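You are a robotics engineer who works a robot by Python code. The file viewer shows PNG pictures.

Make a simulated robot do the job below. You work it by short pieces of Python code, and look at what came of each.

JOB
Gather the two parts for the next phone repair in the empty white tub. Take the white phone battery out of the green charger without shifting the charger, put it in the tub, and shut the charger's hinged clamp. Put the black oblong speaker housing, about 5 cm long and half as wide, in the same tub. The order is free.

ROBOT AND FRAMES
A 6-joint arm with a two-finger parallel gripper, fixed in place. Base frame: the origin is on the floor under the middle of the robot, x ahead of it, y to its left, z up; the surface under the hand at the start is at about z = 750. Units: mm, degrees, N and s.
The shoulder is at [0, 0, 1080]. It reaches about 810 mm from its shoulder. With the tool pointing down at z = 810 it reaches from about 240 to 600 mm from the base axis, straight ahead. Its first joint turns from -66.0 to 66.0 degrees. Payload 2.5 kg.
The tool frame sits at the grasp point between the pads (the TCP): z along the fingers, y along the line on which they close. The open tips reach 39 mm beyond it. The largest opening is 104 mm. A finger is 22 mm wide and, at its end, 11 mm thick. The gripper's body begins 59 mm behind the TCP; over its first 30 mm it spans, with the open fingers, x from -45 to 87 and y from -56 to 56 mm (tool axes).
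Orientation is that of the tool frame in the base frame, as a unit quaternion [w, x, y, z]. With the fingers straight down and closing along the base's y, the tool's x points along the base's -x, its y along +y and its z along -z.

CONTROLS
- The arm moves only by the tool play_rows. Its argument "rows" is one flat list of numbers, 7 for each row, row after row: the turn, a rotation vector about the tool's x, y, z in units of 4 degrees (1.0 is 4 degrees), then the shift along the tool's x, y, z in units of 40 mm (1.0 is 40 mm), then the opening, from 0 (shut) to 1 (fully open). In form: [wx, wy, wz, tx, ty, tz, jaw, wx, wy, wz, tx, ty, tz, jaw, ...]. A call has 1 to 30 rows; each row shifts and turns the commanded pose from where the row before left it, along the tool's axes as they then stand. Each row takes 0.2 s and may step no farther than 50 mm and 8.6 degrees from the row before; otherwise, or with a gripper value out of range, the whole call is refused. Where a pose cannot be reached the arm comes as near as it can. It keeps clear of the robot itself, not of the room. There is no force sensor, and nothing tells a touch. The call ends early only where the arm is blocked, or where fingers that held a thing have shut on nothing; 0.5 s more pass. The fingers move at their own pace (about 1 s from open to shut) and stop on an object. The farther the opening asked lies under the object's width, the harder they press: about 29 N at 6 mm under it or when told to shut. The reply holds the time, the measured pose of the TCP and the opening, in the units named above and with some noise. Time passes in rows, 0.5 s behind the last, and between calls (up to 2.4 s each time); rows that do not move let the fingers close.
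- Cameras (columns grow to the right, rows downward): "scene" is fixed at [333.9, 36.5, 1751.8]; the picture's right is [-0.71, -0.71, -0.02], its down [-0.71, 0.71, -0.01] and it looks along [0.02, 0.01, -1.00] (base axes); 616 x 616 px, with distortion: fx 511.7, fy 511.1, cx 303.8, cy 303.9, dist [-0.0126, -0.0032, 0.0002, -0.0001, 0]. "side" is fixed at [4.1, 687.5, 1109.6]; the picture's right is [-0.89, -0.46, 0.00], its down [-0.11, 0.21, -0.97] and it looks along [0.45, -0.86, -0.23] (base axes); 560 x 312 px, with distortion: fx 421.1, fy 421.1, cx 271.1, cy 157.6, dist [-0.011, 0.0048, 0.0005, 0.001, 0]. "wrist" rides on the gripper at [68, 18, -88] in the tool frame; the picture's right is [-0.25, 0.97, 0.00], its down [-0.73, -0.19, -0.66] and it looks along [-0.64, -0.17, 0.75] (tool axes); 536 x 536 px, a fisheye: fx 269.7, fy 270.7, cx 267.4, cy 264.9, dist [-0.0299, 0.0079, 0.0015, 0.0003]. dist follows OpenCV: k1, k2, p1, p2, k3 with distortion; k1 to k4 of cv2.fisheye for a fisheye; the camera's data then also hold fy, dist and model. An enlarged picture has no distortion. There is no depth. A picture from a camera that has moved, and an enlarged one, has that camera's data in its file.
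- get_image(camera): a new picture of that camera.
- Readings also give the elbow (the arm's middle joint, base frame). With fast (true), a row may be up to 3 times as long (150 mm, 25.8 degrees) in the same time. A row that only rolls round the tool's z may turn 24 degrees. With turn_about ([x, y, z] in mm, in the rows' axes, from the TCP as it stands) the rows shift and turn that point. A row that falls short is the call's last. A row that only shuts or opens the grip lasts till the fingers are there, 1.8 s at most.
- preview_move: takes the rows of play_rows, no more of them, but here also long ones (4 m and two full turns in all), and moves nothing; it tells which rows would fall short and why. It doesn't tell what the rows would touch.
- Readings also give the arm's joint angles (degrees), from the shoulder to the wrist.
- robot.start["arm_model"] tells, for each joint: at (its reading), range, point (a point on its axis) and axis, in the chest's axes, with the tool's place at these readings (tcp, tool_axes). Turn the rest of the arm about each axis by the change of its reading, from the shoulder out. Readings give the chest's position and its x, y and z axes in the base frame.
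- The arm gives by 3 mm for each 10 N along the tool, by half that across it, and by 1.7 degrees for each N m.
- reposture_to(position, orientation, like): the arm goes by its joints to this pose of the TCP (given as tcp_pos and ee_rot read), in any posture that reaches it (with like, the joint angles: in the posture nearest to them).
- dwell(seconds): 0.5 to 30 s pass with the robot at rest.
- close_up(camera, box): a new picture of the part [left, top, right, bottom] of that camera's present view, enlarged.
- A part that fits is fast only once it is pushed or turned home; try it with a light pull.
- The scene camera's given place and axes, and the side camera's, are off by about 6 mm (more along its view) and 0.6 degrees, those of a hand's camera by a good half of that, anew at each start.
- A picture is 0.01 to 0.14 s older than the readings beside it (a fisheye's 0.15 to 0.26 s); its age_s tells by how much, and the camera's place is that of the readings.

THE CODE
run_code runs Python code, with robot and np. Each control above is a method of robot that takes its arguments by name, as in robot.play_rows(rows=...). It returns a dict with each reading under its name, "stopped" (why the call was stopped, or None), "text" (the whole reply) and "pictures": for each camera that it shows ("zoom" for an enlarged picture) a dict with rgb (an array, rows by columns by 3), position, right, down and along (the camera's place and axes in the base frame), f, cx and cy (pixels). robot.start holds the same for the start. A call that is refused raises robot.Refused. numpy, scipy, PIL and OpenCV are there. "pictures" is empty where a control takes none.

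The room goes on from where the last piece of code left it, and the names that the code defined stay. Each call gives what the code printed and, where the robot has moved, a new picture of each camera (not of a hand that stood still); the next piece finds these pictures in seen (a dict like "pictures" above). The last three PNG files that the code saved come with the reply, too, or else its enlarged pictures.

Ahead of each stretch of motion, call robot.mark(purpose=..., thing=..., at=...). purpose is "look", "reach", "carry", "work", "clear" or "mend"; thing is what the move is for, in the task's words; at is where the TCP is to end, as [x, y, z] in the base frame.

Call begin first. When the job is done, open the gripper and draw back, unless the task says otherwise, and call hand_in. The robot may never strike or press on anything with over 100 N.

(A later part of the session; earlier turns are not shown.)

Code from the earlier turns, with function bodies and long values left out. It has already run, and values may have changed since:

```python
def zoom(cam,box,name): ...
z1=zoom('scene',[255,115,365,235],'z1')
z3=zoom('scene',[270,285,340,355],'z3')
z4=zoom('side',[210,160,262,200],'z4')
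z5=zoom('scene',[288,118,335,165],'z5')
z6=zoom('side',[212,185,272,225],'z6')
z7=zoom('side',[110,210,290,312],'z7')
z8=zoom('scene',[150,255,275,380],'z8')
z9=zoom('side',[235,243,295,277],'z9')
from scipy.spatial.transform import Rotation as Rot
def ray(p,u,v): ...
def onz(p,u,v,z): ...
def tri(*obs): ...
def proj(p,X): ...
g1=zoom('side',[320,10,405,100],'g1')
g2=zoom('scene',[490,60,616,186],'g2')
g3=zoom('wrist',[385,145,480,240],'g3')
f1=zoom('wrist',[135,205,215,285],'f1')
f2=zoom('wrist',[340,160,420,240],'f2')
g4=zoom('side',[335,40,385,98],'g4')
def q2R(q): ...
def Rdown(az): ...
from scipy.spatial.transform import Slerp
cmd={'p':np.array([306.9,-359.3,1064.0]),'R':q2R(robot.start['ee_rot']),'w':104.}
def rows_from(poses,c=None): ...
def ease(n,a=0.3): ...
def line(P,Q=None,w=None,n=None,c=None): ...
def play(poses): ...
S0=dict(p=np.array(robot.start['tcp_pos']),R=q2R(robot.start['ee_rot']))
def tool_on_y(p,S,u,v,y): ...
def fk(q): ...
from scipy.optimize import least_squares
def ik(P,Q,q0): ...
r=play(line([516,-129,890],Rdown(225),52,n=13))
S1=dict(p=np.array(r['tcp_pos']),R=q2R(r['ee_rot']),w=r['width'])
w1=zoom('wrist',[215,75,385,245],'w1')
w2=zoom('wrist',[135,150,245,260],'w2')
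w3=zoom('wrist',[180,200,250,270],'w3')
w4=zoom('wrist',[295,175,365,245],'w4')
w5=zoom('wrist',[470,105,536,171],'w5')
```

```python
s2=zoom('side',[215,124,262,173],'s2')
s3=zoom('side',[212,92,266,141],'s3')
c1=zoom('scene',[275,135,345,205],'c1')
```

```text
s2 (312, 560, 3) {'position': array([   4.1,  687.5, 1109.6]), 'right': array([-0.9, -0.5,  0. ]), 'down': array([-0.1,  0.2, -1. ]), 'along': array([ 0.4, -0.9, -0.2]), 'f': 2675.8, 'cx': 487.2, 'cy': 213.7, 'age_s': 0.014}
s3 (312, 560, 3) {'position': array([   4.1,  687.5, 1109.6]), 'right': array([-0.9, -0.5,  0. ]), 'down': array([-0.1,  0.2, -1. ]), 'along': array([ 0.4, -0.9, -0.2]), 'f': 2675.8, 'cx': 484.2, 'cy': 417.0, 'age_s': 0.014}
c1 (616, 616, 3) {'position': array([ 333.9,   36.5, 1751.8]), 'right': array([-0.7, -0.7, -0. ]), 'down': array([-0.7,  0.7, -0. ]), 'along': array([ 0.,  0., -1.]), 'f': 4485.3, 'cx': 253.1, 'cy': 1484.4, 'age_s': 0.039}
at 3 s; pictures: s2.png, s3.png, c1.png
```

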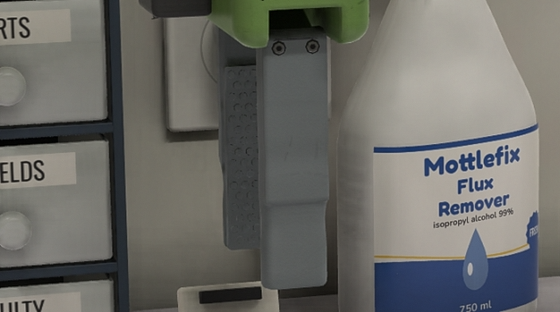

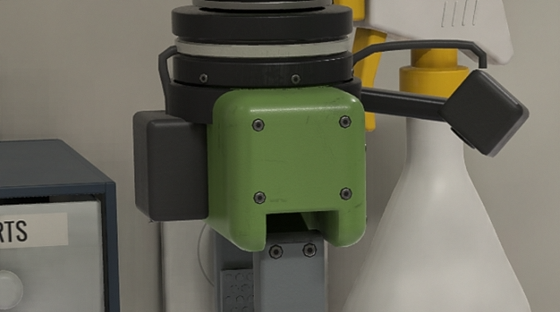

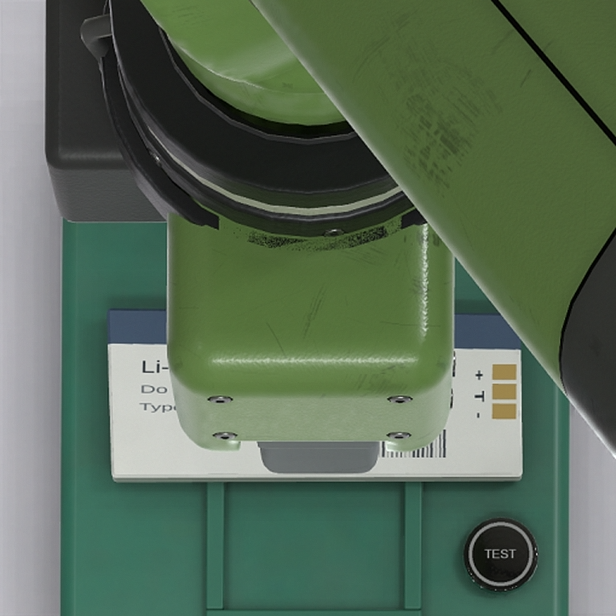

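```python
S0['w']=104.
STOPS={0:S0,1:S1}
OBS=[]
def ob(p,cam,stop,**pts):
    for k,uv in pts.items(): OBS.append((p,cam,stop,k,uv))
ob(z1,'scene',0,batFL=(194,381),batFR=(433,381),batBL=(191,284),batBR=(432,287),test=(420,426),go=(409,516),dBL=(189,490),dFL=(189,544),dFR=(352,544),dBR=(352,490),pinM=(312,143))
ob(z6,'side',0,batFL=(113,124),batFR=(400,93),batBL=(89,87),batBR=(367,60),test=(402,121),go=(419,158),dBL=(136,187),dFL=(150,210),dFR=(357,187),dBR=(338,165))
ob(w1,'wrist',1,batFL=(248,465),batFR=(192,182),batBL=(151,491),batBR=(70,221),test=(254,182),go=(381,161),dBL=(358,436),dFL=(416,422),dFR=(417,235),dBR=(345,255))
ob(g3,'wrist',0,go=(236,266),test=(167,321),dFL=(345,324),dBL=(313,361),dBR=(241,303),dFR=(281,267),batFL=(244,423))
ob(z5,'scene',0,clTL=(153,185),clTR=(440,185),clBL=(163,383),clBR=(438,383),pinM=(297,324),pinL=(266,324),pinR=(327,324),knob=(297,110),padTL=(208,227),padTR=(383,227),padBL=(208,246),padBR=(383,246),barFL=(122,492),barFR=(479,492),barBR=(479,436))
ob(z4,'side',0,clTL=(175,73),clTR=(296,65),clBL=(188,224),clBR=(306,214),pinM=(246,138),padTL=(203,77),padTR=(277,71),padBL=(204,91),padBR=(277,85),barFL=(178,252),barFR=(337,237))
ob(w2,'wrist',1,clTL=(248,497),clTR=(117,297),clBL=(370,343),clBR=(284,157),pinM=(297,324),pinL=(308,345),pinR=(285,301),knob=(135,385),padTL=(263,455),padTR=(178,317),padBL=(275,439),padBR=(203,314),barFL=(446,343),barFR=(343,90),barBR=(304,100))
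ob(z3,'scene',0,sd1=(219,254),sd2=(206,300),stain=(307,470),stainB=(572,436),stainC=(577,491),sp1=(167,158),sp2=(193,157))
ob(z9,'side',0,sd1=(175,132),sd2=(175,157),stain=(343,251),sp1=(65,115),sp2=(90,111))
ob(w5,'wrist',1,sd1=(269,491),sd2=(287,492),stain=(385,424),stainB=(469,264),stainC=(507,248),sp1=(174.5,415))
ob(z8,'scene',0,stain2=(439,363));ob(z7,'side',0,stain2=(267,204))
ob(s3,'side',1,T_bUm=(258,125),T_bUp=(345,121),T_bLm=(259,198),T_bLp=(346,193))
ob(c1,'scene',1,T_bUm=(220,400),T_bUp=(399,400),T_bLm=(225,436),T_bLp=(399,436))
ob(g2,'scene',0,T_bUm=(243,216),T_bUp=(336,308),T_bLm=(199,258),T_bLp=(289,345),T_fsm=(145,357),T_fsp=(179,390))
ob(g1,'side',0,T_bUm=(223,71),T_bUp=(265,70),T_bLm=(221,108),T_bLp=(263,108))
ob(g4,'side',0,T_fsm=(211,80),T_fsp=(238,80),T_pmm=(269,265),T_pmp=(312,267))
ob(s2,'side',1,T_fsm=(279,47),T_fsp=(313,46),T_pmm=(229,249))
ob(f1,'wrist',0,T_pmp=(267,125),T_pmm=(371,302));ob(f2,'wrist',0,T_ppp=(141,161),T_ppm=(144,353))
ob(w3,'wrist',1,T_pmp=(246,142),T_pmm=(357,380));ob(w4,'wrist',1,T_ppp=(158,156))
from scipy.sparse import lil_matrix
def toolpt(k,G,zt,w):
    sx=1 if k[-1]=='p' else -1
    if k[2]=='b': return np.array([sx*G[0],G[1],G[2] if k[3]=='U' else G[3]])
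    if k[2]=='f': return np.array([sx*G[4],w/2+G[5],zt-G[6]])
    sy=1 if k[3]=='p' else -1
    return np.array([sx*G[7],sy*(w/2+G[8]),zt])
CAL={}
def stop_pose(s,C):
    S=STOPS[s];e=C.get(('st',s),np.zeros(6))
    return S['p']+e[:3],Rot.from_rotvec(np.radians(e[3:])).as_matrix()@S['R']
def fixray(o,d,cam,s,C):
    e=C[cam];M=Rot.from_rotvec(np.radians(e[3:])).as_matrix()
    if cam!='wrist': return o+e[:3],M@d
    S=STOPS[s];ot=S['R'].T@(o-S['p'])+e[:3];dt=M@S['R'].T@d
    P,Q=stop_pose(s,C);return P+Q@ot,Q@dt
TABLE=['stain','stainB','stainC','sp1','sp2','stain2']
LEVEL=[TABLE,['dBL','dFL','dFR','dBR'],['test','go'],['batFL','batFR','batBL','batBR']]
def ba(verbose=True):
    names=sorted({o[3] for o in OBS if not o[3].startswith('T_')})
    names=[n for n in names if sum(o[3]==n for o in OBS)>1]
    blocks={'scene':np.zeros(6),'side':np.zeros(6),'wrist':np.zeros(6),'G':np.array([15,40,-90,-65,6,15,85,11,0.])}
    for s in STOPS: blocks[('st',s)]=np.zeros(6);blocks[('zt',s)]=np.array([45.])
    for n in names: blocks[n]=tri(*[(o[0],*o[4]) for o in OBS if o[3]==n])[0]
    keys=list(blocks);idx=np.cumsum([0]+[len(blocks[k]) for k in keys])
    un=lambda x:{k:x[idx[i]:idx[i+1]] for i,k in enumerate(keys)}
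    use=[o for o in OBS if o[3] in names or o[3].startswith('T_')]
    rs=[ray(o[0],*o[4]) for o in use]
    sg=[np.hypot(1.2*max(np.linalg.norm(ray(o[0],o[4][0]+1,o[4][1])[1]-r_[1]),np.linalg.norm(ray(o[0],o[4][0],o[4][1]+1)[1]-r_[1])),0.0002 if o[1]!='wrist' else 0.001) for o,r_ in zip(use,rs)]
    def f(x):
        C=un(x);out=[]
        for (p,cam,s,k,uv),(o,d),g in zip(use,rs,sg):
            o,d=fixray(o,d,cam,s,C)
            if k.startswith('T_'):
                P,Q=stop_pose(s,C);X=P+Q@toolpt(k,C['G'],C[('zt',s)][0],STOPS[s]['w'])
            else: X=C[k]
            v=X-o;out+=list((v/np.linalg.norm(v)-d)/g)
        for c,a,b in (('scene',6,.5),('side',6,.5),('wrist',3,.3)): out+=list(C[c][:3]/a)+list(C[c][3:]/b)
        for s in STOPS: out+=list(C[('st',s)][:3]/.5)+list(C[('st',s)][3:]/.1)+[(C[('zt',s)][0]-50)/50]
        out+=[(C[('zt',0)][0]-38.7)/.5,(C['G'][7]-11)/.7,C['G'][8]/1.5]
        for L in LEVEL:
            zs=np.array([C[n][2] for n in L if n in C]);out+=list((zs-zs.mean())/.3)
        return np.array(out)
    s=least_squares(f,np.concatenate([CAL.get(k,blocks[k]) for k in keys]),loss='soft_l1',f_scale=2.,max_nfev=30)
    CAL.update(un(s.x));sd=un(np.sqrt(np.diag(np.linalg.pinv(s.jac.T@s.jac))))
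    res=np.linalg.norm(s.fun[:3*len(use)].reshape(-1,3),axis=1)
    print('rms',np.sqrt((res**2).mean()),[(o[1],o[2],o[3],round(e,1)) for o,e in zip(use,res) if e>2.5])
    if verbose:
        with np.printoptions(precision=2):
            for k in keys: print(k,CAL[k],'+-',sd[k])
ba()
```

```text
rms 9.261202958151756 [('wrist', 0, 'dFL', np.float64(4.0)), ('scene', 0, 'clBR', np.float64(3.0)), ('scene', 0, 'pinL', np.float64(17.1)), ('scene', 0, 'pinR', np.float64(19.0)), ('scene', 0, 'knob', np.float64(10.4)), ('scene', 0, 'barBR', np.float64(28.9)), ('wrist', 1, 'clTR', np.float64(2.8)), ('wrist', 1, 'clBR', np.float64(3.7)), ('wrist', 1, 'pinL', np.float64(4.5)), ('wrist', 1, 'pinR', np.float64(4.3)), ('wrist', 1, 'knob', np.float64(3.8)), ('wrist', 1, 'barFL', np.float64(2.5)), ('wrist', 1, 'barBR', np.float64(4.8)), ('scene', 0, 'sp1', np.float64(31.5)), ('scene', 0, 'sp2', np.float64(14.4)), ('side', 0, 'sp1', np.float64(30.3)), ('side', 0, 'sp2', np.float64(3.1)), ('wrist', 1, 'sp1', np.float64(85.0)), ('wrist', 0, 'T_pmp', np.float64(3.0)), ('wrist', 0, 'T_ppm', np.float64(2.8)), ('wrist', 1, 'T_pmp', np.float64(3.6)), ('wrist', 1, 'T_pmm', np.float64(3.4)), ('wrist', 1, 'T_ppp', np.float64(2.8))]
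scene [ 0.09 -1.18 -4.26  0.33 -0.16  0.3 ] +- [1.66 2.37 3.87 0.15 0.12 0.12]
side [ 0.11 -4.43 -5.07 -0.34 -0.1   0.02] +- [2.6  3.07 4.34 0.19 0.13 0.12]
wrist [ 0.06  0.99  4.6  -0.04  0.52  0.42] +- [0.5  0.41 2.51 0.14 0.18 0.11]
G [  15.1    55.61 -101.35  -76.73    6.05   13.2    87.3    10.68    0.87] +- [0.1  0.57 2.52 2.52 0.17 0.62 0.66 0.11 0.22]
('st', 0) [ 0.15 -1.53  6.43 -0.02 -0.06 -0.13] +- [0.47 1.1  3.07 0.09 0.09 0.11]
('zt', 0) [42.29] +- [2.56]
('st', 1) [-0.27 -2.56  3.73 -0.28 -0.01  0.04] +- [0.49 1.31 3.02 0.13 0.09 0.09]
('zt', 1) [31.09] +- [2.57]
barBR [ 521.9  -179.96  822.09] +- [ 9.52  2.4  22.47]
barFL [ 567.38 -142.79  785.43] +- [0.75 1.45 3.69]
barFR [ 530.66 -178.92  785.71] +- [0.69 1.39 3.7 ]
batBL [ 560.54 -109.45  786.34] +- [0.75 1.5  3.63]
batBR [ 496.91 -171.17  786.44] +- [0.65 1.39 3.63]
batFL [534.38 -84.74 786.2 ] +- [0.7  1.51 3.61]
batFR [ 472.04 -147.06  786.51] +- [0.63 1.39 3.62]
clBL [ 572.95 -156.89  790.03] +- [0.74 1.44 3.7 ]
clBR [ 545.24 -184.36  789.94] +- [0.73 1.44 3.71]
clTL [ 581.76 -165.85  836.66] +- [0.74 1.38 3.63]
clTR [ 554.11 -193.49  837.11] +- [0.73 1.34 3.66]
dBL [507.64 -55.72 780.4 ] +- [0.7  1.55 3.58]
dBR [465.37 -98.18 780.43] +- [0.65 1.46 3.57]
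dFL [493.4  -41.9  780.26] +- [0.7  1.57 3.57]
dFR [451.01 -84.02 780.55] +- [0.66 1.47 3.57]
go [ 443.12 -106.12  783.75] +- [0.65 1.43 3.57]
knob [ 573.02 -187.99  833.4 ] +- [2.16 1.46 4.46]
padBL [ 571.46 -166.    832.23] +- [0.71 1.38 3.63]
padBR [ 554.43 -182.81  832.4 ] +- [0.69 1.36 3.64]
padTL [ 572.17 -166.79  836.54] +- [0.71 1.38 3.62]
padTR [ 555.29 -184.8   835.39] +- [0.7  1.36 3.65]
pinL [ 554.39 -166.15  830.05] +- [3.42 1.45 6.22]
pinM [ 558.69 -170.38  817.24] +- [0.69 1.38 3.65]
pinR [ 547.51 -171.75  831.95] +- [3.96 1.46 7.2 ]
sd1 [357.74  72.12 753.82] +- [0.97 1.78 3.52]
sd2 [352.49  81.4  753.85] +- [0.99 1.8  3.52]
sp1 [382.88  55.38 745.07] +- [1.4  3.55 3.73]
sp2 [382.32  61.89 748.19] +- [1.13 1.8  3.53]
stain [309.89  92.03 748.93] +- [1.08 1.82 3.52]
stain2 [414.12 170.68 748.13] +- [1.12 2.06 3.54]
stainB [274.16  45.29 748.47] +- [1.13 1.71 3.56]
stainC [264.7   53.06 748.32] +- [1.17 1.73 3.55]
test [ 463.72 -132.44  783.75] +- [0.64 1.4  3.58]
at 3 s; pictures: none, as the robot has not moved
```

```python
OBS[:]=[o for o in OBS if o[3] not in('sp1','sp2')]
TABLE.remove('sp1');TABLE.remove('sp2')
_ls=least_squares
import scipy.optimize as so
def least_squares(f,x0,**k):
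    return so.least_squares(f,x0,method='lm',diff_step=None,x_scale='jac',ftol=1e-6) 
CAL.clear();ba()
```

```text
rms 1.0611052347831604 [('wrist', 0, 'dFL', np.float64(3.6)), ('scene', 0, 'padTR', np.float64(3.1)), ('wrist', 1, 'clBR', np.float64(2.6)), ('wrist', 1, 'padTR', np.float64(3.3)), ('wrist', 0, 'T_pmp', np.float64(2.6)), ('wrist', 1, 'T_ppp', np.float64(3.1))]
scene [-1.6  -2.67 -4.01  0.65 -0.26  0.41] +- [1.48 1.92 1.74 0.12 0.1  0.1 ]
side [ 1.54 -4.31  0.9   0.13 -0.13 -0.01] +- [1.89 1.95 3.19 0.15 0.12 0.1 ]
wrist [ 0.99 -0.19  1.19 -0.41  0.11  0.17] +- [0.41 0.32 0.64 0.11 0.14 0.08]
G [  15.09   56.09 -105.68  -81.04    6.04   13.86   87.85   10.71    0.76] +- [0.09 0.53 0.73 0.73 0.17 0.57 0.53 0.08 0.15]
('st', 0) [ 0.28 -0.35  0.27  0.04 -0.04 -0.04] +- [0.46 0.46 0.44 0.08 0.09 0.08]
('zt', 0) [38.65] +- [0.49]
('st', 1) [-0.28  0.4  -0.25 -0.08 -0.02 -0.08] +- [0.46 0.45 0.44 0.08 0.09 0.08]
('zt', 1) [27.81] +- [0.54]
barBR [ 536.   -180.04  786.74] +- [0.79 0.62 1.86]
barFL [ 567.42 -138.58  785.78] +- [0.65 0.58 0.93]
barFR [ 530.78 -174.71  785.78] +- [0.61 0.56 0.94]
batBL [ 560.51 -105.33  786.86] +- [0.69 0.64 0.85]
batBR [ 496.97 -167.01  786.8 ] +- [0.59 0.59 0.85]
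batFL [534.44 -80.64 786.81] +- [0.65 0.64 0.85]
batFR [ 472.19 -143.06  786.89] +- [0.57 0.58 0.84]
clBL [ 572.99 -152.7   790.17] +- [0.66 0.58 0.93]
clBR [ 545.21 -180.04  790.14] +- [0.63 0.57 0.94]
clTL [ 581.87 -162.12  836.36] +- [0.64 0.55 0.85]
clTR [ 554.14 -189.76  836.77] +- [0.61 0.54 0.86]
dBL [507.67 -51.61 781.3 ] +- [0.65 0.66 0.86]
dBR [465.5  -94.2  781.15] +- [0.59 0.61 0.85]
dFL [493.44 -37.9  781.15] +- [0.64 0.68 0.86]
dFR [451.16 -80.07 781.3 ] +- [0.59 0.62 0.86]
go [ 443.34 -102.22  784.13] +- [0.57 0.59 0.85]
knob [ 578.27 -185.8   824.69] +- [0.73 0.57 1.12]
padBL [ 571.55 -162.24  831.98] +- [0.63 0.54 0.85]
padBR [ 554.51 -179.08  832.04] +- [0.61 0.53 0.86]
padTL [ 572.26 -163.07  836.27] +- [0.62 0.54 0.85]
padTR [ 555.36 -181.1   835.03] +- [0.61 0.53 0.86]
pinL [ 562.   -163.43  816.72] +- [0.71 0.55 1.18]
pinM [ 558.79 -166.43  817.08] +- [0.61 0.54 0.88]
pinR [ 556.   -169.5   816.57] +- [0.71 0.55 1.23]
sd1 [357.92  76.24 755.95] +- [0.73 0.86 1.07]
sd2 [352.67  85.49 756.06] +- [0.74 0.87 1.08]
stain [310.14  96.18 751.58] +- [0.76 0.92 1.1 ]
stain2 [413.86 174.66 751.61] +- [0.93 1.05 1.14]
stainB [274.4   48.97 751.65] +- [0.77 0.88 1.14]
stainC [264.97  56.68 751.62] +- [0.78 0.89 1.14]
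test [ 463.92 -128.49  784.07] +- [0.58 0.58 0.85]
at 3 s; pictures: none, as the robot has not moved
```

```python
robot.mark(purpose='reach',thing='white phone battery',at=[516,-124,807])
r=play(line([516,-124.2,820],Rdown(224.7),42,n=5))
def addstop(i,r): STOPS[i]=dict(p=np.array(r['tcp_pos']),R=q2R(r['ee_rot']),w=r['width'])
addstop(2,r)
w6=zoom('wrist',[185,130,365,310],'w6')
w7=zoom('wrist',[80,215,215,350],'w7')
s4=zoom('side',[208,178,272,214],'s4')
```

```text
time_s: 4.4
tcp_pos: [514.8, -123.8, 821.2]
ee_rot: [0.0, -0.383, 0.924, 0.0]
width: 42.1
joint angles: [13.6, 65.8, 0.0, 66.4, -14.7, 55.9, -73.6]
elbow: [303.8, -73.9, 1192.7]
joints allow a turn about the tool's z of: [240.0, -100.0]
chest position: [-0.2, 0.6, 1079.3]
chest axes: [[1.0, 0.0, 0.0], [0.0, 1.0, 0.0], [0.0, 0.0, 1.0]]
stopped None cmd [ 516.  -124.2  820. ] err [-1.2  0.4  1.2] rot err [ 0.  -0.  -0.3]
w6 (536, 536, 3) {'position': array([ 454.3, -159.6,  908.8]), 'right': array([-0.5,  0.9,  0. ]), 'down': array([0.6, 0.4, 0.7]), 'along': array([ 0.6,  0.3, -0.8]), 'f': 694.5, 'cx': 243.0, 'cy': 407.9, 'age_s': 0.199}
w7 (536, 536, 3) {'position': array([ 454.3, -159.6,  908.8]), 'right': array([-0.5,  0.9,  0. ]), 'down': array([0.6, 0.4, 0.7]), 'along': array([ 0.6,  0.3, -0.8]), 'f': 772.9, 'cx': 688.2, 'cy': 200.5, 'age_s': 0.199}
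s4 (312, 560, 3) {'position': array([   4.1,  687.5, 1109.6]), 'right': array([-0.9, -0.5,  0. ]), 'down': array([-0.1,  0.2, -1. ]), 'along': array([ 0.4, -0.9, -0.2]), 'f': 3641.7, 'cx': 549.1, 'cy': -176.5, 'age_s': 0.035}
at 4 s; pictures: scene, wrist, side, w6.png, w7.png, s4.png
```

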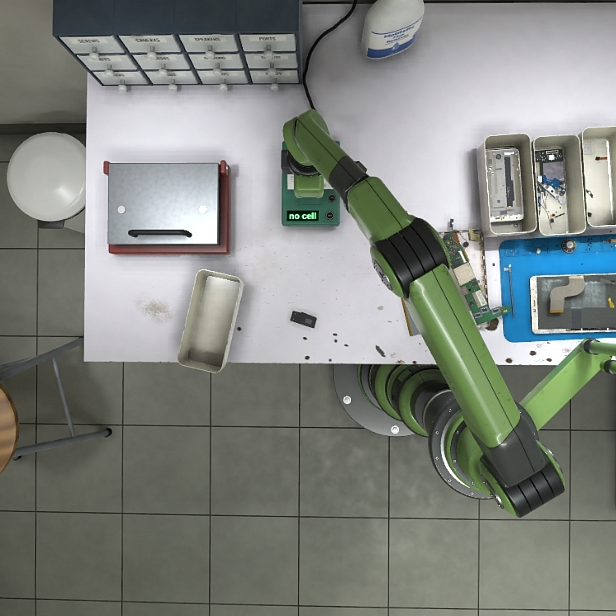

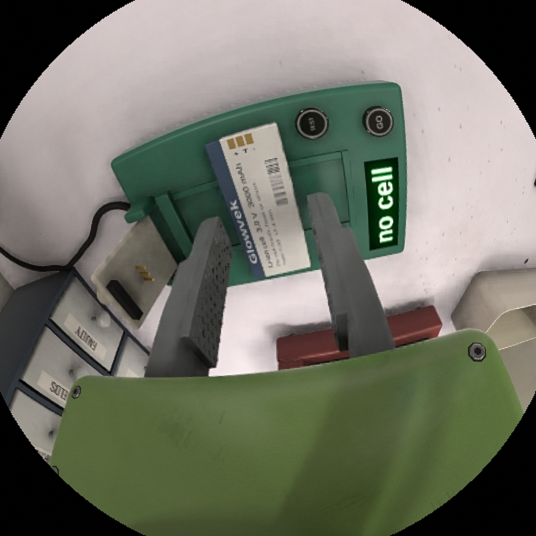

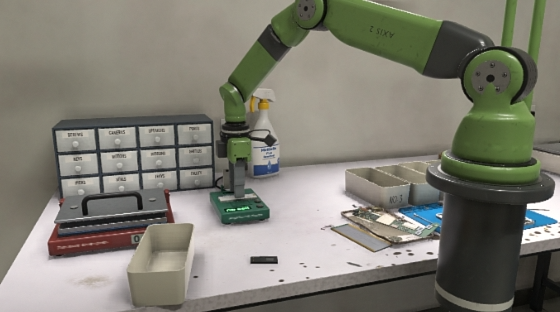

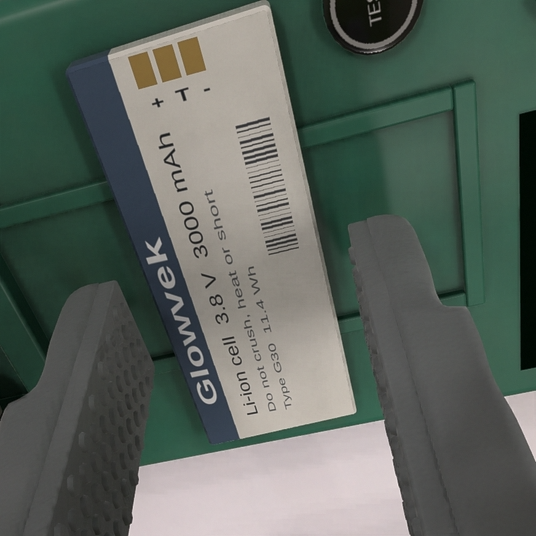

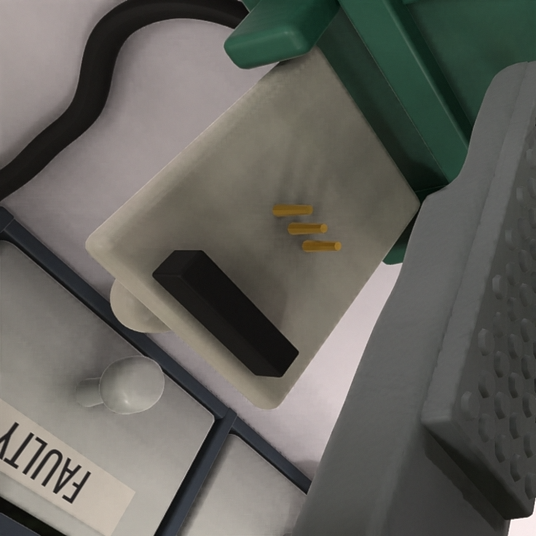

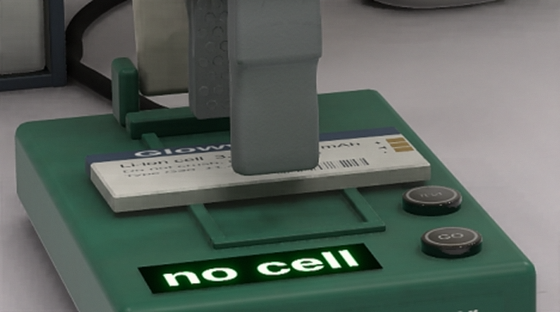

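```python
w8=zoom('wrist',[190,200,260,270],'w8')
w9=zoom('wrist',[285,175,355,245],'w9')
w10=zoom('wrist',[275,95,430,260],'w10')
```

```text
w8 (536, 536, 3) {'position': array([ 454.3, -159.6,  908.8]), 'right': array([-0.5,  0.9,  0. ]), 'down': array([0.6, 0.4, 0.7]), 'along': array([ 0.6,  0.3, -0.8]), 'f': 1949.5, 'cx': 589.5, 'cy': 495.5, 'age_s': 0.199}
w9 (536, 536, 3) {'position': array([ 454.3, -159.6,  908.8]), 'right': array([-0.5,  0.9,  0. ]), 'down': array([0.6, 0.4, 0.7]), 'along': array([ 0.6,  0.3, -0.8]), 'f': 1866.0, 'cx': -122.3, 'cy': 673.5, 'age_s': 0.199}
w10 (536, 536, 3) {'position': array([ 454.3, -159.6,  908.8]), 'right': array([-0.5,  0.9,  0. ]), 'down': array([0.6, 0.4, 0.7]), 'along': array([ 0.6,  0.3, -0.8]), 'f': 619.9, 'cx': -3.9, 'cy': 547.1, 'age_s': 0.199}
at 4 s; pictures: w8.png, w9.png, w10.png
```

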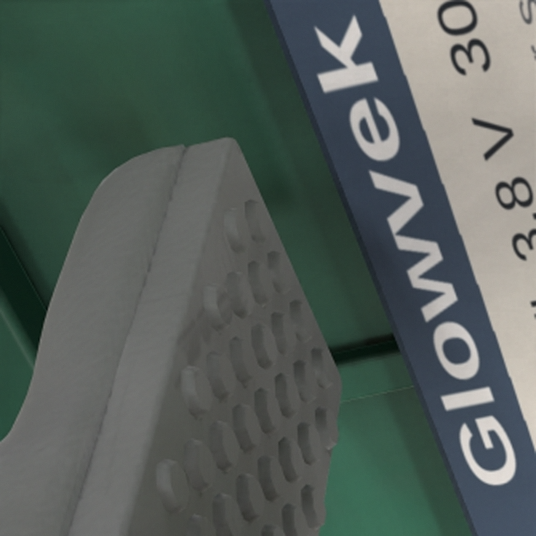

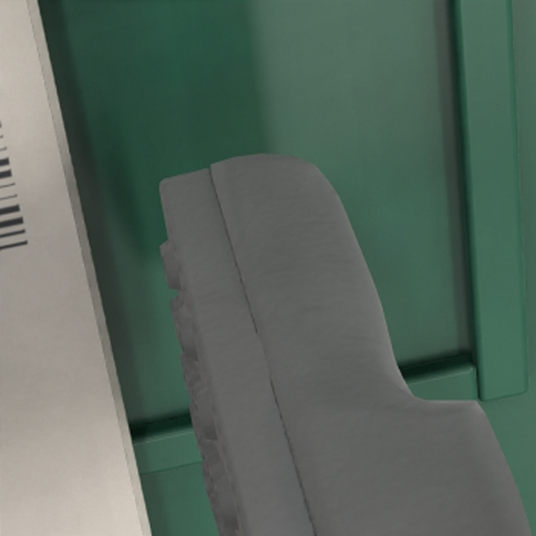

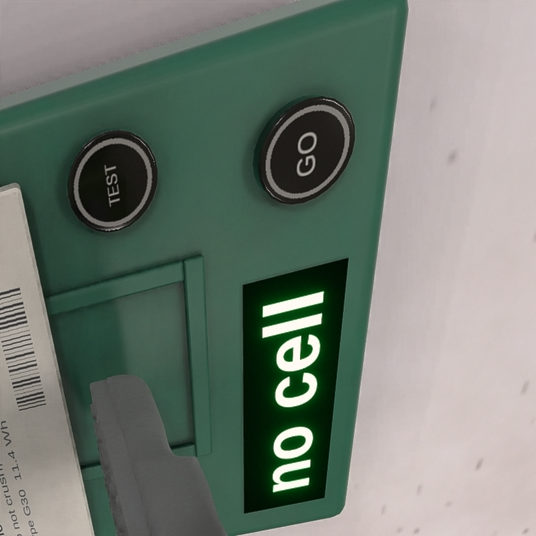

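```python
ob(w8,'wrist',2,T_pmp=(234,135),T_pmm=(343,381));ob(w9,'wrist',2,T_ppp=(158,180))
ob(w10,'wrist',2,test=(113,184),go=(308,153),dBR=(243,284),dFR=(349,258),dBL=(244,514),dFL=(325,499))
ob(w6,'wrist',2,batFL=(355,415),batFR=(268,3),batBL=(209,444),batBR=(66,68))
ob(w7,'wrist',2,pinM=(324,229),pinL=(338,246),pinR=(310,210),padBL=(299,352),padBR=(199,251),padTL=(283,376),padTR=(171,251),clBL=(421,204))
ob(s4,'side',2,T_pmm=(195,118),batFL=(113,198),batFR=(431,165),test=(432,196),go=(451,237),dBL=(137,269),dFL=(152,294),dFR=(383,268))
ba()
def cray(p,cam,s,u,v): return fixray(*ray(p,u,v),cam,s,CAL)
def conz(p,cam,s,u,v,z):
    o,d=cray(p,cam,s,u,v);return o+d*(z-o[2])/d[2]
def conpl(p,cam,s,u,v,X,n):
    o,d=cray(p,cam,s,u,v);return o+d*((X-o)@n)/(d@n)
def ctri(*obs):
    A=np.zeros((3,3));b=np.zeros(3);rs=[cray(*o) for o in obs]
    for o,d in rs:
        M=np.eye(3)-np.outer(d,d);A+=M;b+=M@o
    X=np.linalg.solve(A,b)
    return X,np.array([np.linalg.norm(np.cross(X-o,d)) for o,d in rs])
Rv=np.array([-1,-1,0])/2**.5;Fv=np.array([-1,1,0])/2**.5
print('bat bottom',conpl(s4,'side',2,114,212,CAL['batFL'],Fv),conpl(s4,'side',2,431,179,CAL['batFL'],Fv))
P,Q=stop_pose(2,CAL)
for k in('batFL','batFR','batBL','batBR','dBL'):print(k,Q.T@(CAL[k]-P))
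```

```text
rms 1.168893185109938 [('wrist', 0, 'dFL', np.float64(4.1)), ('scene', 0, 'padTR', np.float64(4.2)), ('side', 0, 'padTR', np.float64(4.9)), ('wrist', 1, 'clBR', np.float64(2.5)), ('wrist', 0, 'T_pmp', np.float64(3.8)), ('wrist', 1, 'T_ppp', np.float64(3.1)), ('wrist', 2, 'padTR', np.float64(3.3)), ('side', 2, 'T_pmm', np.float64(3.0))]
scene [-0.22 -2.75 -5.66  0.58 -0.15  0.35] +- [1.39 1.86 1.58 0.12 0.09 0.09]
side [ 3.18 -6.28  0.36  0.08 -0.02 -0.07] +- [1.68 1.66 2.91 0.13 0.11 0.09]
wrist [ 1.33  0.24  0.57 -0.28  0.15  0.22] +- [0.33 0.27 0.59 0.1  0.13 0.08]
G [  15.06   55.87 -105.74  -81.16    6.03   13.62   88.01   10.73    0.89] +- [0.09 0.51 0.71 0.7  0.17 0.56 0.5  0.07 0.1 ]
('st', 0) [ 0.23 -0.35  0.04  0.   -0.02 -0.05] +- [0.45 0.45 0.43 0.08 0.08 0.08]
('zt', 0) [38.65] +- [0.49]
('st', 1) [-0.87 -0.34 -0.97 -0.04  0.01 -0.12] +- [0.35 0.33 0.34 0.07 0.08 0.07]
('zt', 1) [27.85] +- [0.54]
('st', 2) [ 0.62  0.76  0.97 -0.08 -0.01  0.06] +- [0.37 0.36 0.37 0.09 0.1  0.08]
('zt', 2) [27.13] +- [0.54]
barBR [ 535.13 -181.17  786.29] +- [0.68 0.5  1.78]
barFL [ 566.47 -139.73  785.56] +- [0.5  0.44 0.81]
barFR [ 529.84 -175.8   785.59] +- [0.47 0.43 0.83]
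batBL [ 559.67 -106.73  786.58] +- [0.51 0.46 0.72]
batBR [ 496.14 -168.    786.64] +- [0.42 0.4  0.73]
batFL [533.67 -81.86 786.65] +- [0.46 0.45 0.71]
batFR [ 471.46 -144.2   786.7 ] +- [0.4 0.4 0.7]
clBL [ 572.06 -153.92  789.52] +- [0.5  0.42 0.78]
clBR [ 544.27 -181.14  789.91] +- [0.48 0.44 0.84]
clTL [ 580.98 -163.2   836.06] +- [0.5  0.42 0.76]
clTR [ 553.28 -190.82  836.45] +- [0.48 0.42 0.77]
dBL [506.88 -52.83 781.07] +- [0.46 0.48 0.72]
dBR [464.61 -95.41 781.01] +- [0.42 0.44 0.73]
dFL [492.76 -38.91 781.11] +- [0.46 0.5  0.72]
dFR [450.43 -81.26 781.2 ] +- [0.42 0.45 0.71]
go [ 442.57 -103.27  783.97] +- [0.41 0.43 0.71]
knob [ 577.3  -186.87  824.53] +- [0.61 0.45 1.05]
padBL [ 570.67 -163.25  831.61] +- [0.48 0.39 0.71]
padBR [ 553.59 -180.08  832.  ] +- [0.47 0.39 0.72]
padTL [ 571.34 -163.99  836.01] +- [0.48 0.39 0.71]
padTR [ 554.78 -182.72  833.42] +- [0.47 0.39 0.72]
pinL [ 561.09 -164.46  816.46] +- [0.53 0.4  0.82]
pinM [ 557.86 -167.42  816.85] +- [0.47 0.39 0.74]
pinR [ 554.99 -170.41  816.6 ] +- [0.53 0.4  0.83]
sd1 [357.5   74.88 756.  ] +- [0.58 0.69 0.93]
sd2 [352.27  84.12 756.11] +- [0.59 0.71 0.94]
stain [309.84  94.81 751.65] +- [0.62 0.76 0.95]
stain2 [413.38 173.07 751.63] +- [0.78 0.87 1.  ]
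stainB [274.07  47.75 751.68] +- [0.64 0.73 1.  ]
stainC [264.67  55.46 751.65] +- [0.65 0.75 1.  ]
test [ 463.15 -129.53  783.86] +- [0.4  0.4  0.71]
bat bottom [533.5 -82.  782.7] [ 471.4 -144.1  782.6]
batFL [-42.1  16.2  35.5]
batFR [46.  16.2 35.5]
batBL [-42.8 -19.8  35.6]
batBR [ 45.4 -18.   35.6]
dBL [-43.7  55.7  41. ]
at 4 s; pictures: none, as the robot has not moved
```

```python
CN=np.array([68,18,-88.])
camR=lambda p:np.column_stack([p['right'],p['down'],p['along']])
RCN=Rot.from_matrix([STOPS[i]['R'].T@camR(p) for i,p in ((0,f1),(1,w1),(2,w6))]).mean().as_matrix()
def settle(i,p):
    S=STOPS[i];S['R']=camR(p)@RCN.T;pp=p['position']-S['R']@CN
    S.setdefault('raw',S['p'].copy());print(i,S['raw'],pp);S['p']=(S['raw']+pp)/2
for i,p in ((0,f1),(1,w1),(2,w6)): settle(i,p)
def fixray(o,d,cam,s,C):
    e=C[cam];M=Rot.from_rotvec(np.radians(e[3:])).as_matrix()
    if cam!='wrist': return o+e[:3],M@d
    S=STOPS[s];ot=CN+e[:3];dt=M@S['R'].T@d
    P,Q=stop_pose(s,C);return P+Q@ot,Q@dt
OBS[:]=[o for o in OBS if o[3]!='padTR']
ba()
P,Q=stop_pose(2,CAL);print(P)
for k in('batFL','batFR','batBL','batBR','dBL'):print(k,Q.T@(CAL[k]-P))
print(np.mean([CAL[k] for k in('batFL','batFR','batBL','batBR')],0))
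```

```text
0 [ 306.8 -359.1 1064.1] [ 306.3 -360.1 1063.7]
1 [ 515.9 -128.4  890.8] [ 515.8 -128.8  892. ]
2 [ 514.8 -123.8  821.2] [ 515.2 -124.2  820.9]
rms 0.806619894182186 [('wrist', 0, 'dFL', np.float64(4.1))]
scene [-1.58 -1.79 -7.63  0.47 -0.25  0.37] +- [1.39 1.86 1.58 0.12 0.09 0.09]
side [ 2.7  -6.21 -1.88 -0.   -0.09 -0.06] +- [1.68 1.66 2.93 0.13 0.11 0.09]
wrist [ 1.62  0.31  1.   -0.06  0.17  0.31] +- [0.33 0.27 0.59 0.1  0.13 0.08]
G [  15.05   56.16 -104.48  -79.96    6.02   14.24   87.71   10.76    0.96] +- [0.09 0.52 0.71 0.7  0.17 0.57 0.5  0.07 0.1 ]
('st', 0) [ 0.14 -0.13  0.27  0.06 -0.06 -0.01] +- [0.45 0.45 0.43 0.08 0.08 0.08]
('zt', 0) [38.61] +- [0.49]
('st', 1) [-0.89 -0.34 -0.74 -0.06  0.09 -0.08] +- [0.35 0.33 0.34 0.07 0.08 0.07]
('zt', 1) [29.12] +- [0.54]
('st', 2) [ 0.74  0.53  0.53 -0.01 -0.05  0.03] +- [0.37 0.36 0.37 0.09 0.1  0.08]
('zt', 2) [27.63] +- [0.54]
barBR [ 535.5  -181.85  785.24] +- [0.69 0.51 1.79]
barFL [ 566.67 -140.34  785.03] +- [0.5  0.44 0.81]
barFR [ 530.05 -176.39  785.1 ] +- [0.47 0.43 0.84]
batBL [ 559.87 -107.39  785.99] +- [0.51 0.46 0.72]
batBR [ 496.22 -168.58  786.07] +- [0.42 0.4  0.73]
batFL [533.87 -82.52 786.03] +- [0.46 0.45 0.71]
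batFR [ 471.56 -144.76  786.13] +- [0.4 0.4 0.7]
clBL [ 572.27 -154.57  788.96] +- [0.51 0.42 0.78]
clBR [ 544.47 -181.73  789.44] +- [0.49 0.44 0.84]
clTL [ 581.08 -163.68  835.62] +- [0.5  0.42 0.76]
clTR [ 553.38 -191.28  836.03] +- [0.48 0.42 0.77]
dBL [507.12 -53.53 780.35] +- [0.46 0.48 0.72]
dBR [464.81 -96.05 780.32] +- [0.42 0.44 0.73]
dFL [493.01 -39.63 780.37] +- [0.46 0.5  0.72]
dFR [450.65 -81.93 780.49] +- [0.42 0.45 0.72]
go [ 442.76 -103.89  783.33] +- [0.41 0.43 0.71]
knob [ 577.49 -187.4   823.95] +- [0.61 0.45 1.05]
padBL [ 570.81 -163.82  831.06] +- [0.48 0.39 0.71]
padBR [ 553.73 -180.66  831.41] +- [0.47 0.39 0.72]
padTL [ 571.47 -164.55  835.46] +- [0.48 0.39 0.71]
pinL [ 561.33 -165.06  815.73] +- [0.54 0.4  0.82]
pinM [ 558.03 -168.01  816.25] +- [0.47 0.39 0.74]
pinR [ 555.25 -171.02  815.83] +- [0.54 0.4  0.84]
sd1 [357.85  73.99 754.77] +- [0.58 0.69 0.93]
sd2 [352.62  83.22 754.85] +- [0.59 0.71 0.94]
stain [310.21  93.87 750.29] +- [0.62 0.76 0.96]
stain2 [413.71 172.17 750.26] +- [0.78 0.87 1.  ]
stainB [274.54  46.91 750.3 ] +- [0.64 0.73 1.  ]
stainC [265.15  54.6  750.26] +- [0.65 0.75 1.  ]
test [ 463.3  -130.12  783.26] +- [0.4  0.4  0.71]
[ 515.7 -123.5  821.6]
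batFL [-41.7  16.1  35.6]
batFR [46.3 16.3 35.4]
batBL [-42.5 -19.9  35.7]
batBR [ 45.8 -18.   35.4]
dBL [-43.4  55.5  41.2]
[ 515.4 -125.8  786.1]
at 4 s; pictures: none, as the robot has not moved
```

```python
robot.mark(purpose='reach',thing='white phone battery',at=[515.8,-125.8,807.8])
ps=line([515.8,-125.8,807.8],Rdown(224.5),42,n=3)
P_,Q_,_=ps[-1]
ps+=[(P_,Q_,42),(P_,Q_,27),(P_,Q_,27)]
r=play(ps)
w11=zoom('wrist',[185,140,365,320],'w11')
s5=zoom('side',[208,178,272,214],'s5')
```

```text
time_s: 6.6
tcp_pos: [513.8, -126.6, 808.6]
ee_rot: [0.0, -0.378, 0.926, 0.001]
width: 35.7
joint angles: [13.8, 67.2, 0.0, 66.3, -14.2, 54.3, -72.8]
elbow: [307.8, -76.2, 1182.1]
joints allow a turn about the tool's z of: [240.0, -100.0]
chest position: [-0.2, 0.6, 1079.3]
chest axes: [[1.0, 0.0, 0.0], [0.0, 1.0, 0.0], [0.0, 0.0, 1.0]]
stopped None cmd [ 515.8 -125.8  807.8] err [-2.  -0.8  0.8] rot err [-0.1 -0.   0.1]
w11 (536, 536, 3) {'position': array([ 454. , -160.9,  897.1]), 'right': array([-0.5,  0.9,  0. ]), 'down': array([0.7, 0.4, 0.7]), 'along': array([ 0.6,  0.3, -0.8]), 'f': 705.3, 'cx': 243.0, 'cy': 377.8, 'age_s': 0.189}
s5 (312, 560, 3) {'position': array([   4.1,  687.5, 1109.6]), 'right': array([-0.9, -0.5,  0. ]), 'down': array([-0.1,  0.2, -1. ]), 'along': array([ 0.4, -0.9, -0.2]), 'f': 3641.7, 'cx': 549.1, 'cy': -176.5, 'age_s': 0.026}
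at 7 s; pictures: scene, wrist, side, w11.png, s5.png
```

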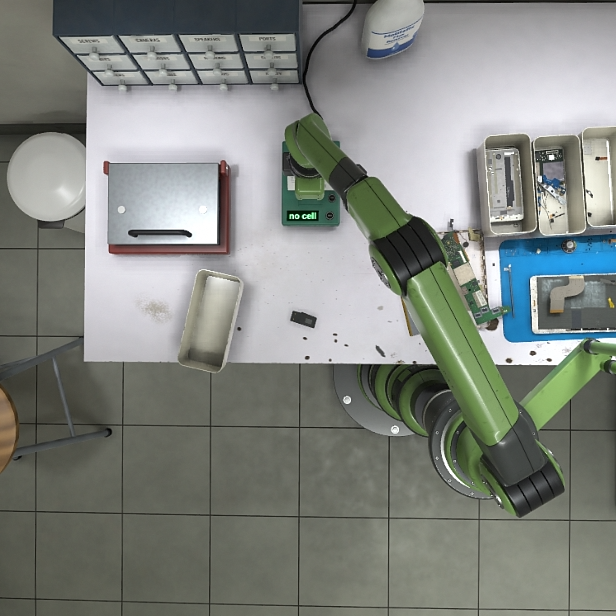

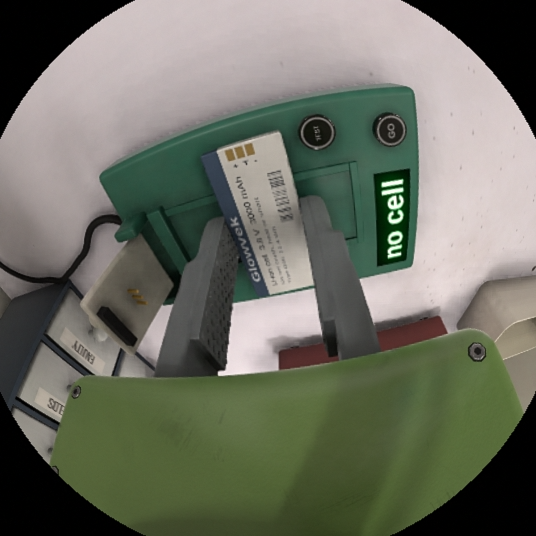

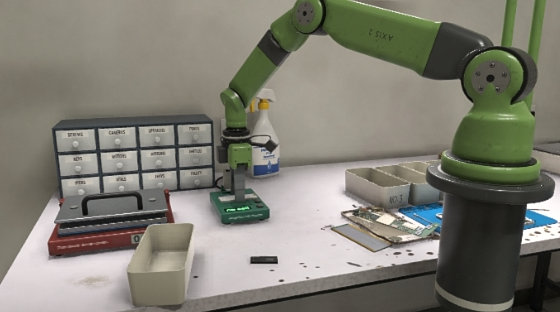

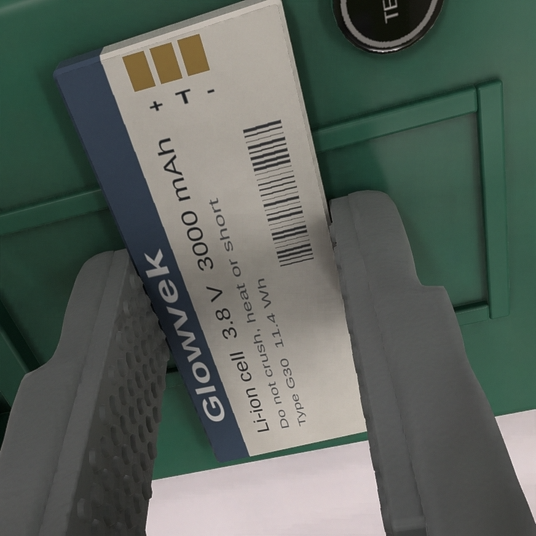

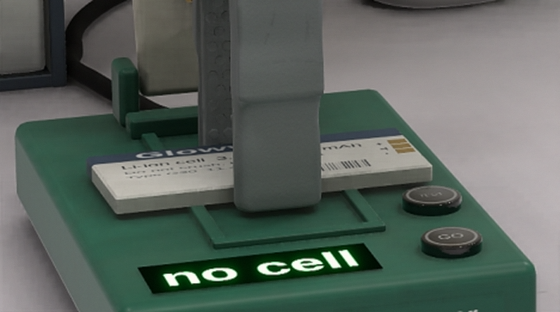

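```python
for nm,a,b in (('BL',(243,78),(127,46)),('BR',(440,116),(259,42)),('FL',(143,534),(61,188)),('FR',(343,574),(226,182))):
    print(nm,ctri((z8,'scene',0,*a),(z7,'side',0,*b)))
zr=809
E={k:conz(z8,'scene',0,*uv,zr) for k,uv in dict(L1=(228,104),L2=(138,508),R1=(447,140),R2=(354,556),B1=(275,72),B2=(420,104),F1=(160,545),F2=(315,580)).items()}
for k,v in E.items():print(k,v)
ax=(E['L2']-E['L1'])+(E['R2']-E['R1']);ax/=np.linalg.norm(ax);nx=np.array([ax[1],-ax[0],0])
print('az',np.degrees(np.arctan2(ax[1],ax[0])))
l=[(E[a+'1']+E[a+'2'])/2@ax for a in 'BF'];w_=[(E[a+'1']+E[a+'2'])/2@nx for a in 'LR']
TC=ax*np.mean(l)+nx*np.mean(w_);print(TC,l[1]-l[0],w_[0]-w_[1])
print('floor',ctri((z8,'scene',0,286,105),(z7,'side',0,137,131)))
for uv in ((283,112),(196,505),(300,104),(440,135)):
    X=conz(z8,'scene',0,*uv,752);print(X,(X-TC)@ax,(X-TC)@nx)
Xb=conz(z8,'scene',0,360,117,752)
print('floor back edge z',conpl(z7,'side',0,190,128,Xb,ax))
SP={k:conz(z3,'scene',0,*uv,754.6) for k,uv in dict(FL=(175,314),FR=(387,382),BR=(414,288),BL=(201,225),step=(280,237)).items()}
for k,v in SP.items():print(k,v)
d=SP['FR']-SP['FL'];print(np.linalg.norm(d),np.degrees(np.arctan2(d[1],d[0]))%360);d=SP['BR']-SP['step'];print(np.degrees(np.arctan2(d[1],d[0]))%360,np.linalg.norm(SP['BR']-SP['FR']),np.linalg.norm(SP['BL']-SP['FL']))
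t1=zoom('side',[135,218,205,278],'t1')
```

```text
BL (array([537.2, 142.1, 808.5]), array([0.5, 0.5]))
BR (array([473.9,  98.7, 807.2]), array([1., 1.]))
FL (array([441.6, 288.4, 809.1]), array([0.3, 0.3]))
FR (array([378.5, 245.5, 807.2]), array([0.4, 0.4]))
L1 [533.7 152.6 809. ]
L2 [449.6 282.7 809. ]
R1 [466.2 103.5 809. ]
R2 [380.  237.3 809. ]
B1 [529.8 131.6 809. ]
B2 [482.9 101.3 809. ]
F1 [434.  286.5 809. ]
F2 [383.8 254.  809. ]
az 122.82752918423489
[457.8 193.4   0. ] 182.04766252975656 83.25346198606053
floor (array([530.2, 144.4, 755.2]), array([1.8, 1.8]))
[528.2 146.4 752. ] -77.74160510262041 33.718046915957935
[441.4 280.4 752. ] 81.9800292115391 33.43068659513844
[525.7 139.3 752. ] -82.30536229867585 27.78627682277302
[477.7 108.3 752. ] -82.33791641760774 -29.386636191925856
floor back edge z [506.4 126.7 755.1]
FL [355.2  90.2 754.6]
FR [311.8  67.5 754.6]
BR [322.3  48.7 754.6]
BL [365.1  72.4 754.6]
step [351.   61.9 754.6]
49.02163640596793 207.65723089246225
204.5645891105447 21.513895884579636 20.427166455008134
t1 (312, 560, 3) {'position': array([   4.1,  687.5, 1109.6]), 'right': array([-0.9, -0.5,  0. ]), 'down': array([-0.1,  0.2, -1. ]), 'along': array([ 0.4, -0.9, -0.2]), 'f': 2182.0, 'cx': 805.0, 'cy': -313.2, 'age_s': 0.026}
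at 7 s; pictures: t1.png
```

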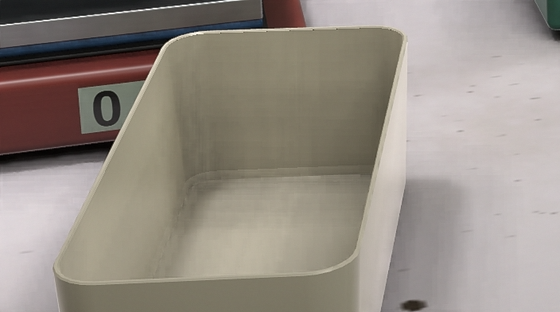

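```python
from scipy.special import comb
def curve(ctrl,Q,w,n,rot=(0,1),c=None,a=0.35,wat=0):
    c=c or cmd;pts=np.array([c['p']]+[np.array(x,float) for x in ctrl]);m=len(pts)-1
    t=np.linspace(0,1,1001);B=sum(comb(m,i)*(t**i*(1-t)**(m-i))[:,None]*pts[i] for i in range(m+1))
    L=np.r_[0,np.cumsum(np.linalg.norm(np.diff(B,axis=0),axis=1))];L/=L[-1]
    sl=Slerp([0,1],Rot.from_matrix([c['R'],Q]));out=[]
    for i,s in enumerate(ease(n,a)):
        u=np.clip(((i+1)/n-rot[0])/(rot[1]-rot[0]),0,1);u=0.5*u+0.5*u*u*(3-2*u)
        out.append((np.array([np.interp(s,L,B[:,k]) for k in range(3)]),sl(u).as_matrix(),w if (i+1)/n>=wat else c['w']))
    return out
def show(ps):
    rr=np.array(rows_from(ps)).reshape(-1,7)
    for (P,Q,w),x in zip(ps,rr): print(P,'az %.0f'%(np.degrees(np.arctan2(Q[1,0],Q[0,0]))%360),'w',w,'step %.1f mm %.1f deg'%(np.linalg.norm(x[3:6])*40,np.linalg.norm(x[:3])*4))
    print(robot.preview_move(rows=rows_from(ps))['text'])
PB=TC-28*ax
ps=curve([[515.8,-125.8,885],[515,-120,885],[485,60,885],[PB[0],PB[1],885],[PB[0],PB[1],848]],Rdown(302.8),27,16,rot=(0.18,0.92))
show(ps)
robot.mark(purpose='carry',thing='white phone battery',at=[float(PB[0]),float(PB[1]),781])
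r=play(ps)
addstop(3,r)
w12=zoom('wrist',[130,70,400,340],'w12');settle(3,w12)
s6=zoom('side',[115,190,225,280],'s6')
```

```text
[ 515.8 -125.8  812. ] az 224 w 27 step 4.2 mm 0.0 deg
[ 515.8 -125.5  824.2] az 224 w 27 step 12.2 mm 0.0 deg
[ 515.3 -122.8  843.1] az 225 w 27 step 19.2 mm 0.4 deg
[ 513.1 -109.1  863.1] az 229 w 27 step 24.3 mm 4.3 deg
[509.1 -83.4 873.9] az 235 w 27 step 28.2 mm 5.6 deg
[504.6 -54.4 878.7] az 242 w 27 step 29.7 mm 6.7 deg
[500.1 -25.  880.9] az 249 w 27 step 29.8 mm 7.5 deg
[495.6   4.5 881.7] az 257 w 27 step 29.8 mm 8.0 deg
[491.3  34.1 881.5] az 265 w 27 step 29.8 mm 8.2 deg
[487.   63.6 880.3] az 273 w 27 step 29.8 mm 8.2 deg
[482.9  93.  878.2] az 281 w 27 step 29.8 mm 7.8 deg
[479.1 120.8 874.6] az 289 w 27 step 28.3 mm 7.2 deg
[476.  144.8 869.3] az 295 w 27 step 24.7 mm 6.3 deg
[473.9 162.  861.4] az 300 w 27 step 19.1 mm 5.1 deg
[473.  169.3 852.1] az 303 w 27 step 11.9 mm 2.8 deg
[472.9 169.9 848. ] az 303 w 27 step 4.1 mm 0.0 deg
every row is in reach
time_s: 10.3
tcp_pos: [471.6, 168.9, 848.1]
ee_rot: [-0.001, 0.877, -0.48, -0.001]
width: 35.7
joint angles: [-19.6, 57.9, 0.0, 78.3, -13.3, 50.8, -116.5]
elbow: [276.3, 101.9, 1232.8]
joints allow a turn about the tool's z of: [290.0, -50.0]
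chest position: [-0.2, 0.6, 1079.3]
chest axes: [[1.0, 0.0, 0.0], [0.0, 1.0, 0.0], [0.0, 0.0, 1.0]]
stopped None cmd [472.9 169.9 848. ] err [-1.3 -1.   0.1] rot err [ 0.  -0.2  0.2]
w12 (536, 536, 3) {'position': array([495. , 101.7, 936.2]), 'right': array([-1. , -0.3, -0. ]), 'down': array([-0.2,  0.7,  0.7]), 'along': array([-0.2,  0.6, -0.8]), 'f': 378.0, 'cx': 273.8, 'cy': 401.6, 'age_s': 0.207}
3 [471.6 168.9 848.1] [473.6 168.8 848.3]
s6 (312, 560, 3) {'position': array([   4.1,  687.5, 1109.6]), 'right': array([-0.9, -0.5,  0. ]), 'down': array([-0.1,  0.2, -1. ]), 'along': array([ 0.4, -0.9, -0.2]), 'f': 1454.6, 'cx': 630.0, 'cy': -112.0, 'age_s': 0.044}
at 10 s; pictures: scene, wrist, side, w12.png, s6.png
```

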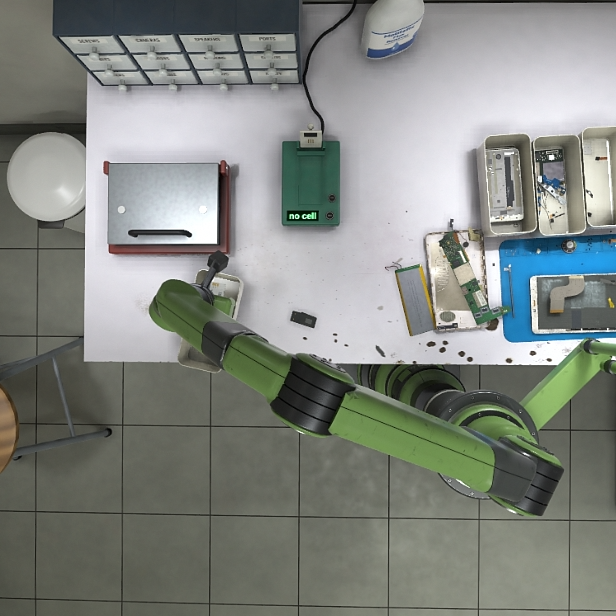

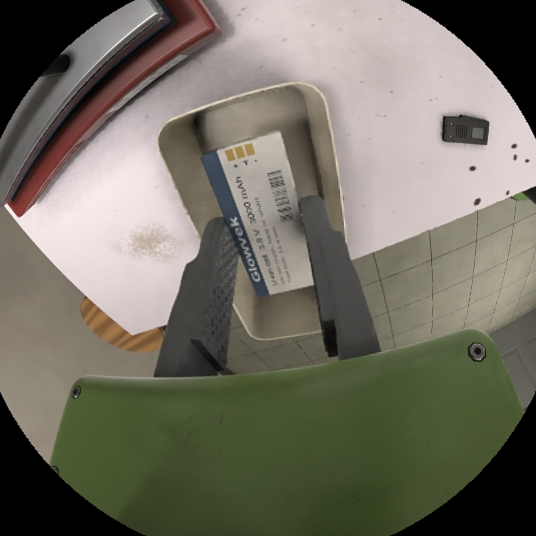

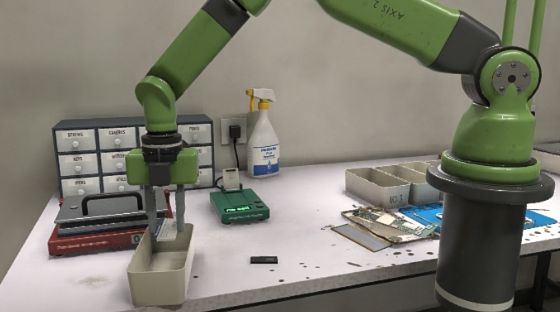

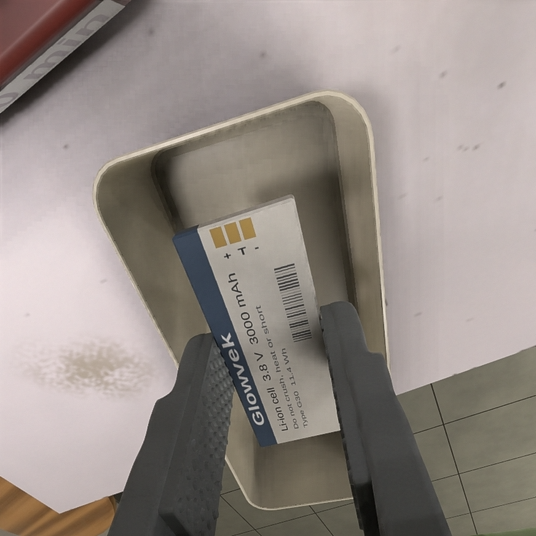

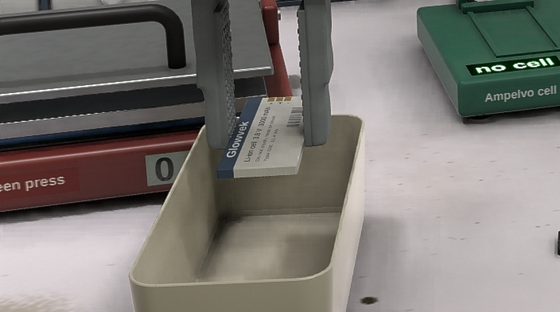

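```python
P,Q=stop_pose(3,CAL)
for nm,uv in dict(L1=(96,205),L2=(177,365),R1=(373,140),R2=(388,355),B1=(130,155),B2=(310,95),F=(310,505)).items():
    X=conz(w12,'wrist',3,*uv,808.3);print(nm,Q.T@(X-P),round((X-TC)@ax,1),round((X-TC)@nx,1))
w13=zoom('wrist',[175,75,325,175],'w13')
w14=zoom('wrist',[430,100,500,180],'w14')
s7=zoom('side',[140,240,195,275],'s7')
```

```text
L1 [ 54.4 -42.   40. ] -83.2 41.2
L2 [ -7.3 -43.2  40. ] -21.5 42.5
R1 [49.2 41.4 39.7] -77.8 -42.2
R2 [-24.4  40.7  39.7] -4.2 -41.3
B1 [ 63.4 -25.5  40. ] -92.1 24.7
B2 [63.2 26.4 39.8] -91.9 -27.3
F [-119.   -10.1   39.9] 90.3 9.7
w13 (536, 536, 3) {'position': array([495. , 101.7, 936.2]), 'right': array([-1. , -0.3, -0. ]), 'down': array([-0.2,  0.7,  0.7]), 'along': array([-0.2,  0.6, -0.8]), 'f': 751.6, 'cx': 334.3, 'cy': 740.8, 'age_s': 0.207}
w14 (536, 536, 3) {'position': array([495. , 101.7, 936.2]), 'right': array([-1. , -0.3, -0. ]), 'down': array([-0.2,  0.7,  0.7]), 'along': array([-0.2,  0.6, -0.8]), 'f': 674.4, 'cx': -491.8, 'cy': 758.5, 'age_s': 0.207}
s7 (312, 560, 3) {'position': array([   4.1,  687.5, 1109.6]), 'right': array([-0.9, -0.5,  0. ]), 'down': array([-0.1,  0.2, -1. ]), 'along': array([ 0.4, -0.9, -0.2]), 'f': 3736.1, 'cx': 1201.0, 'cy': -731.8, 'age_s': 0.044}
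at 10 s; pictures: w13.png, w14.png, s7.png
```

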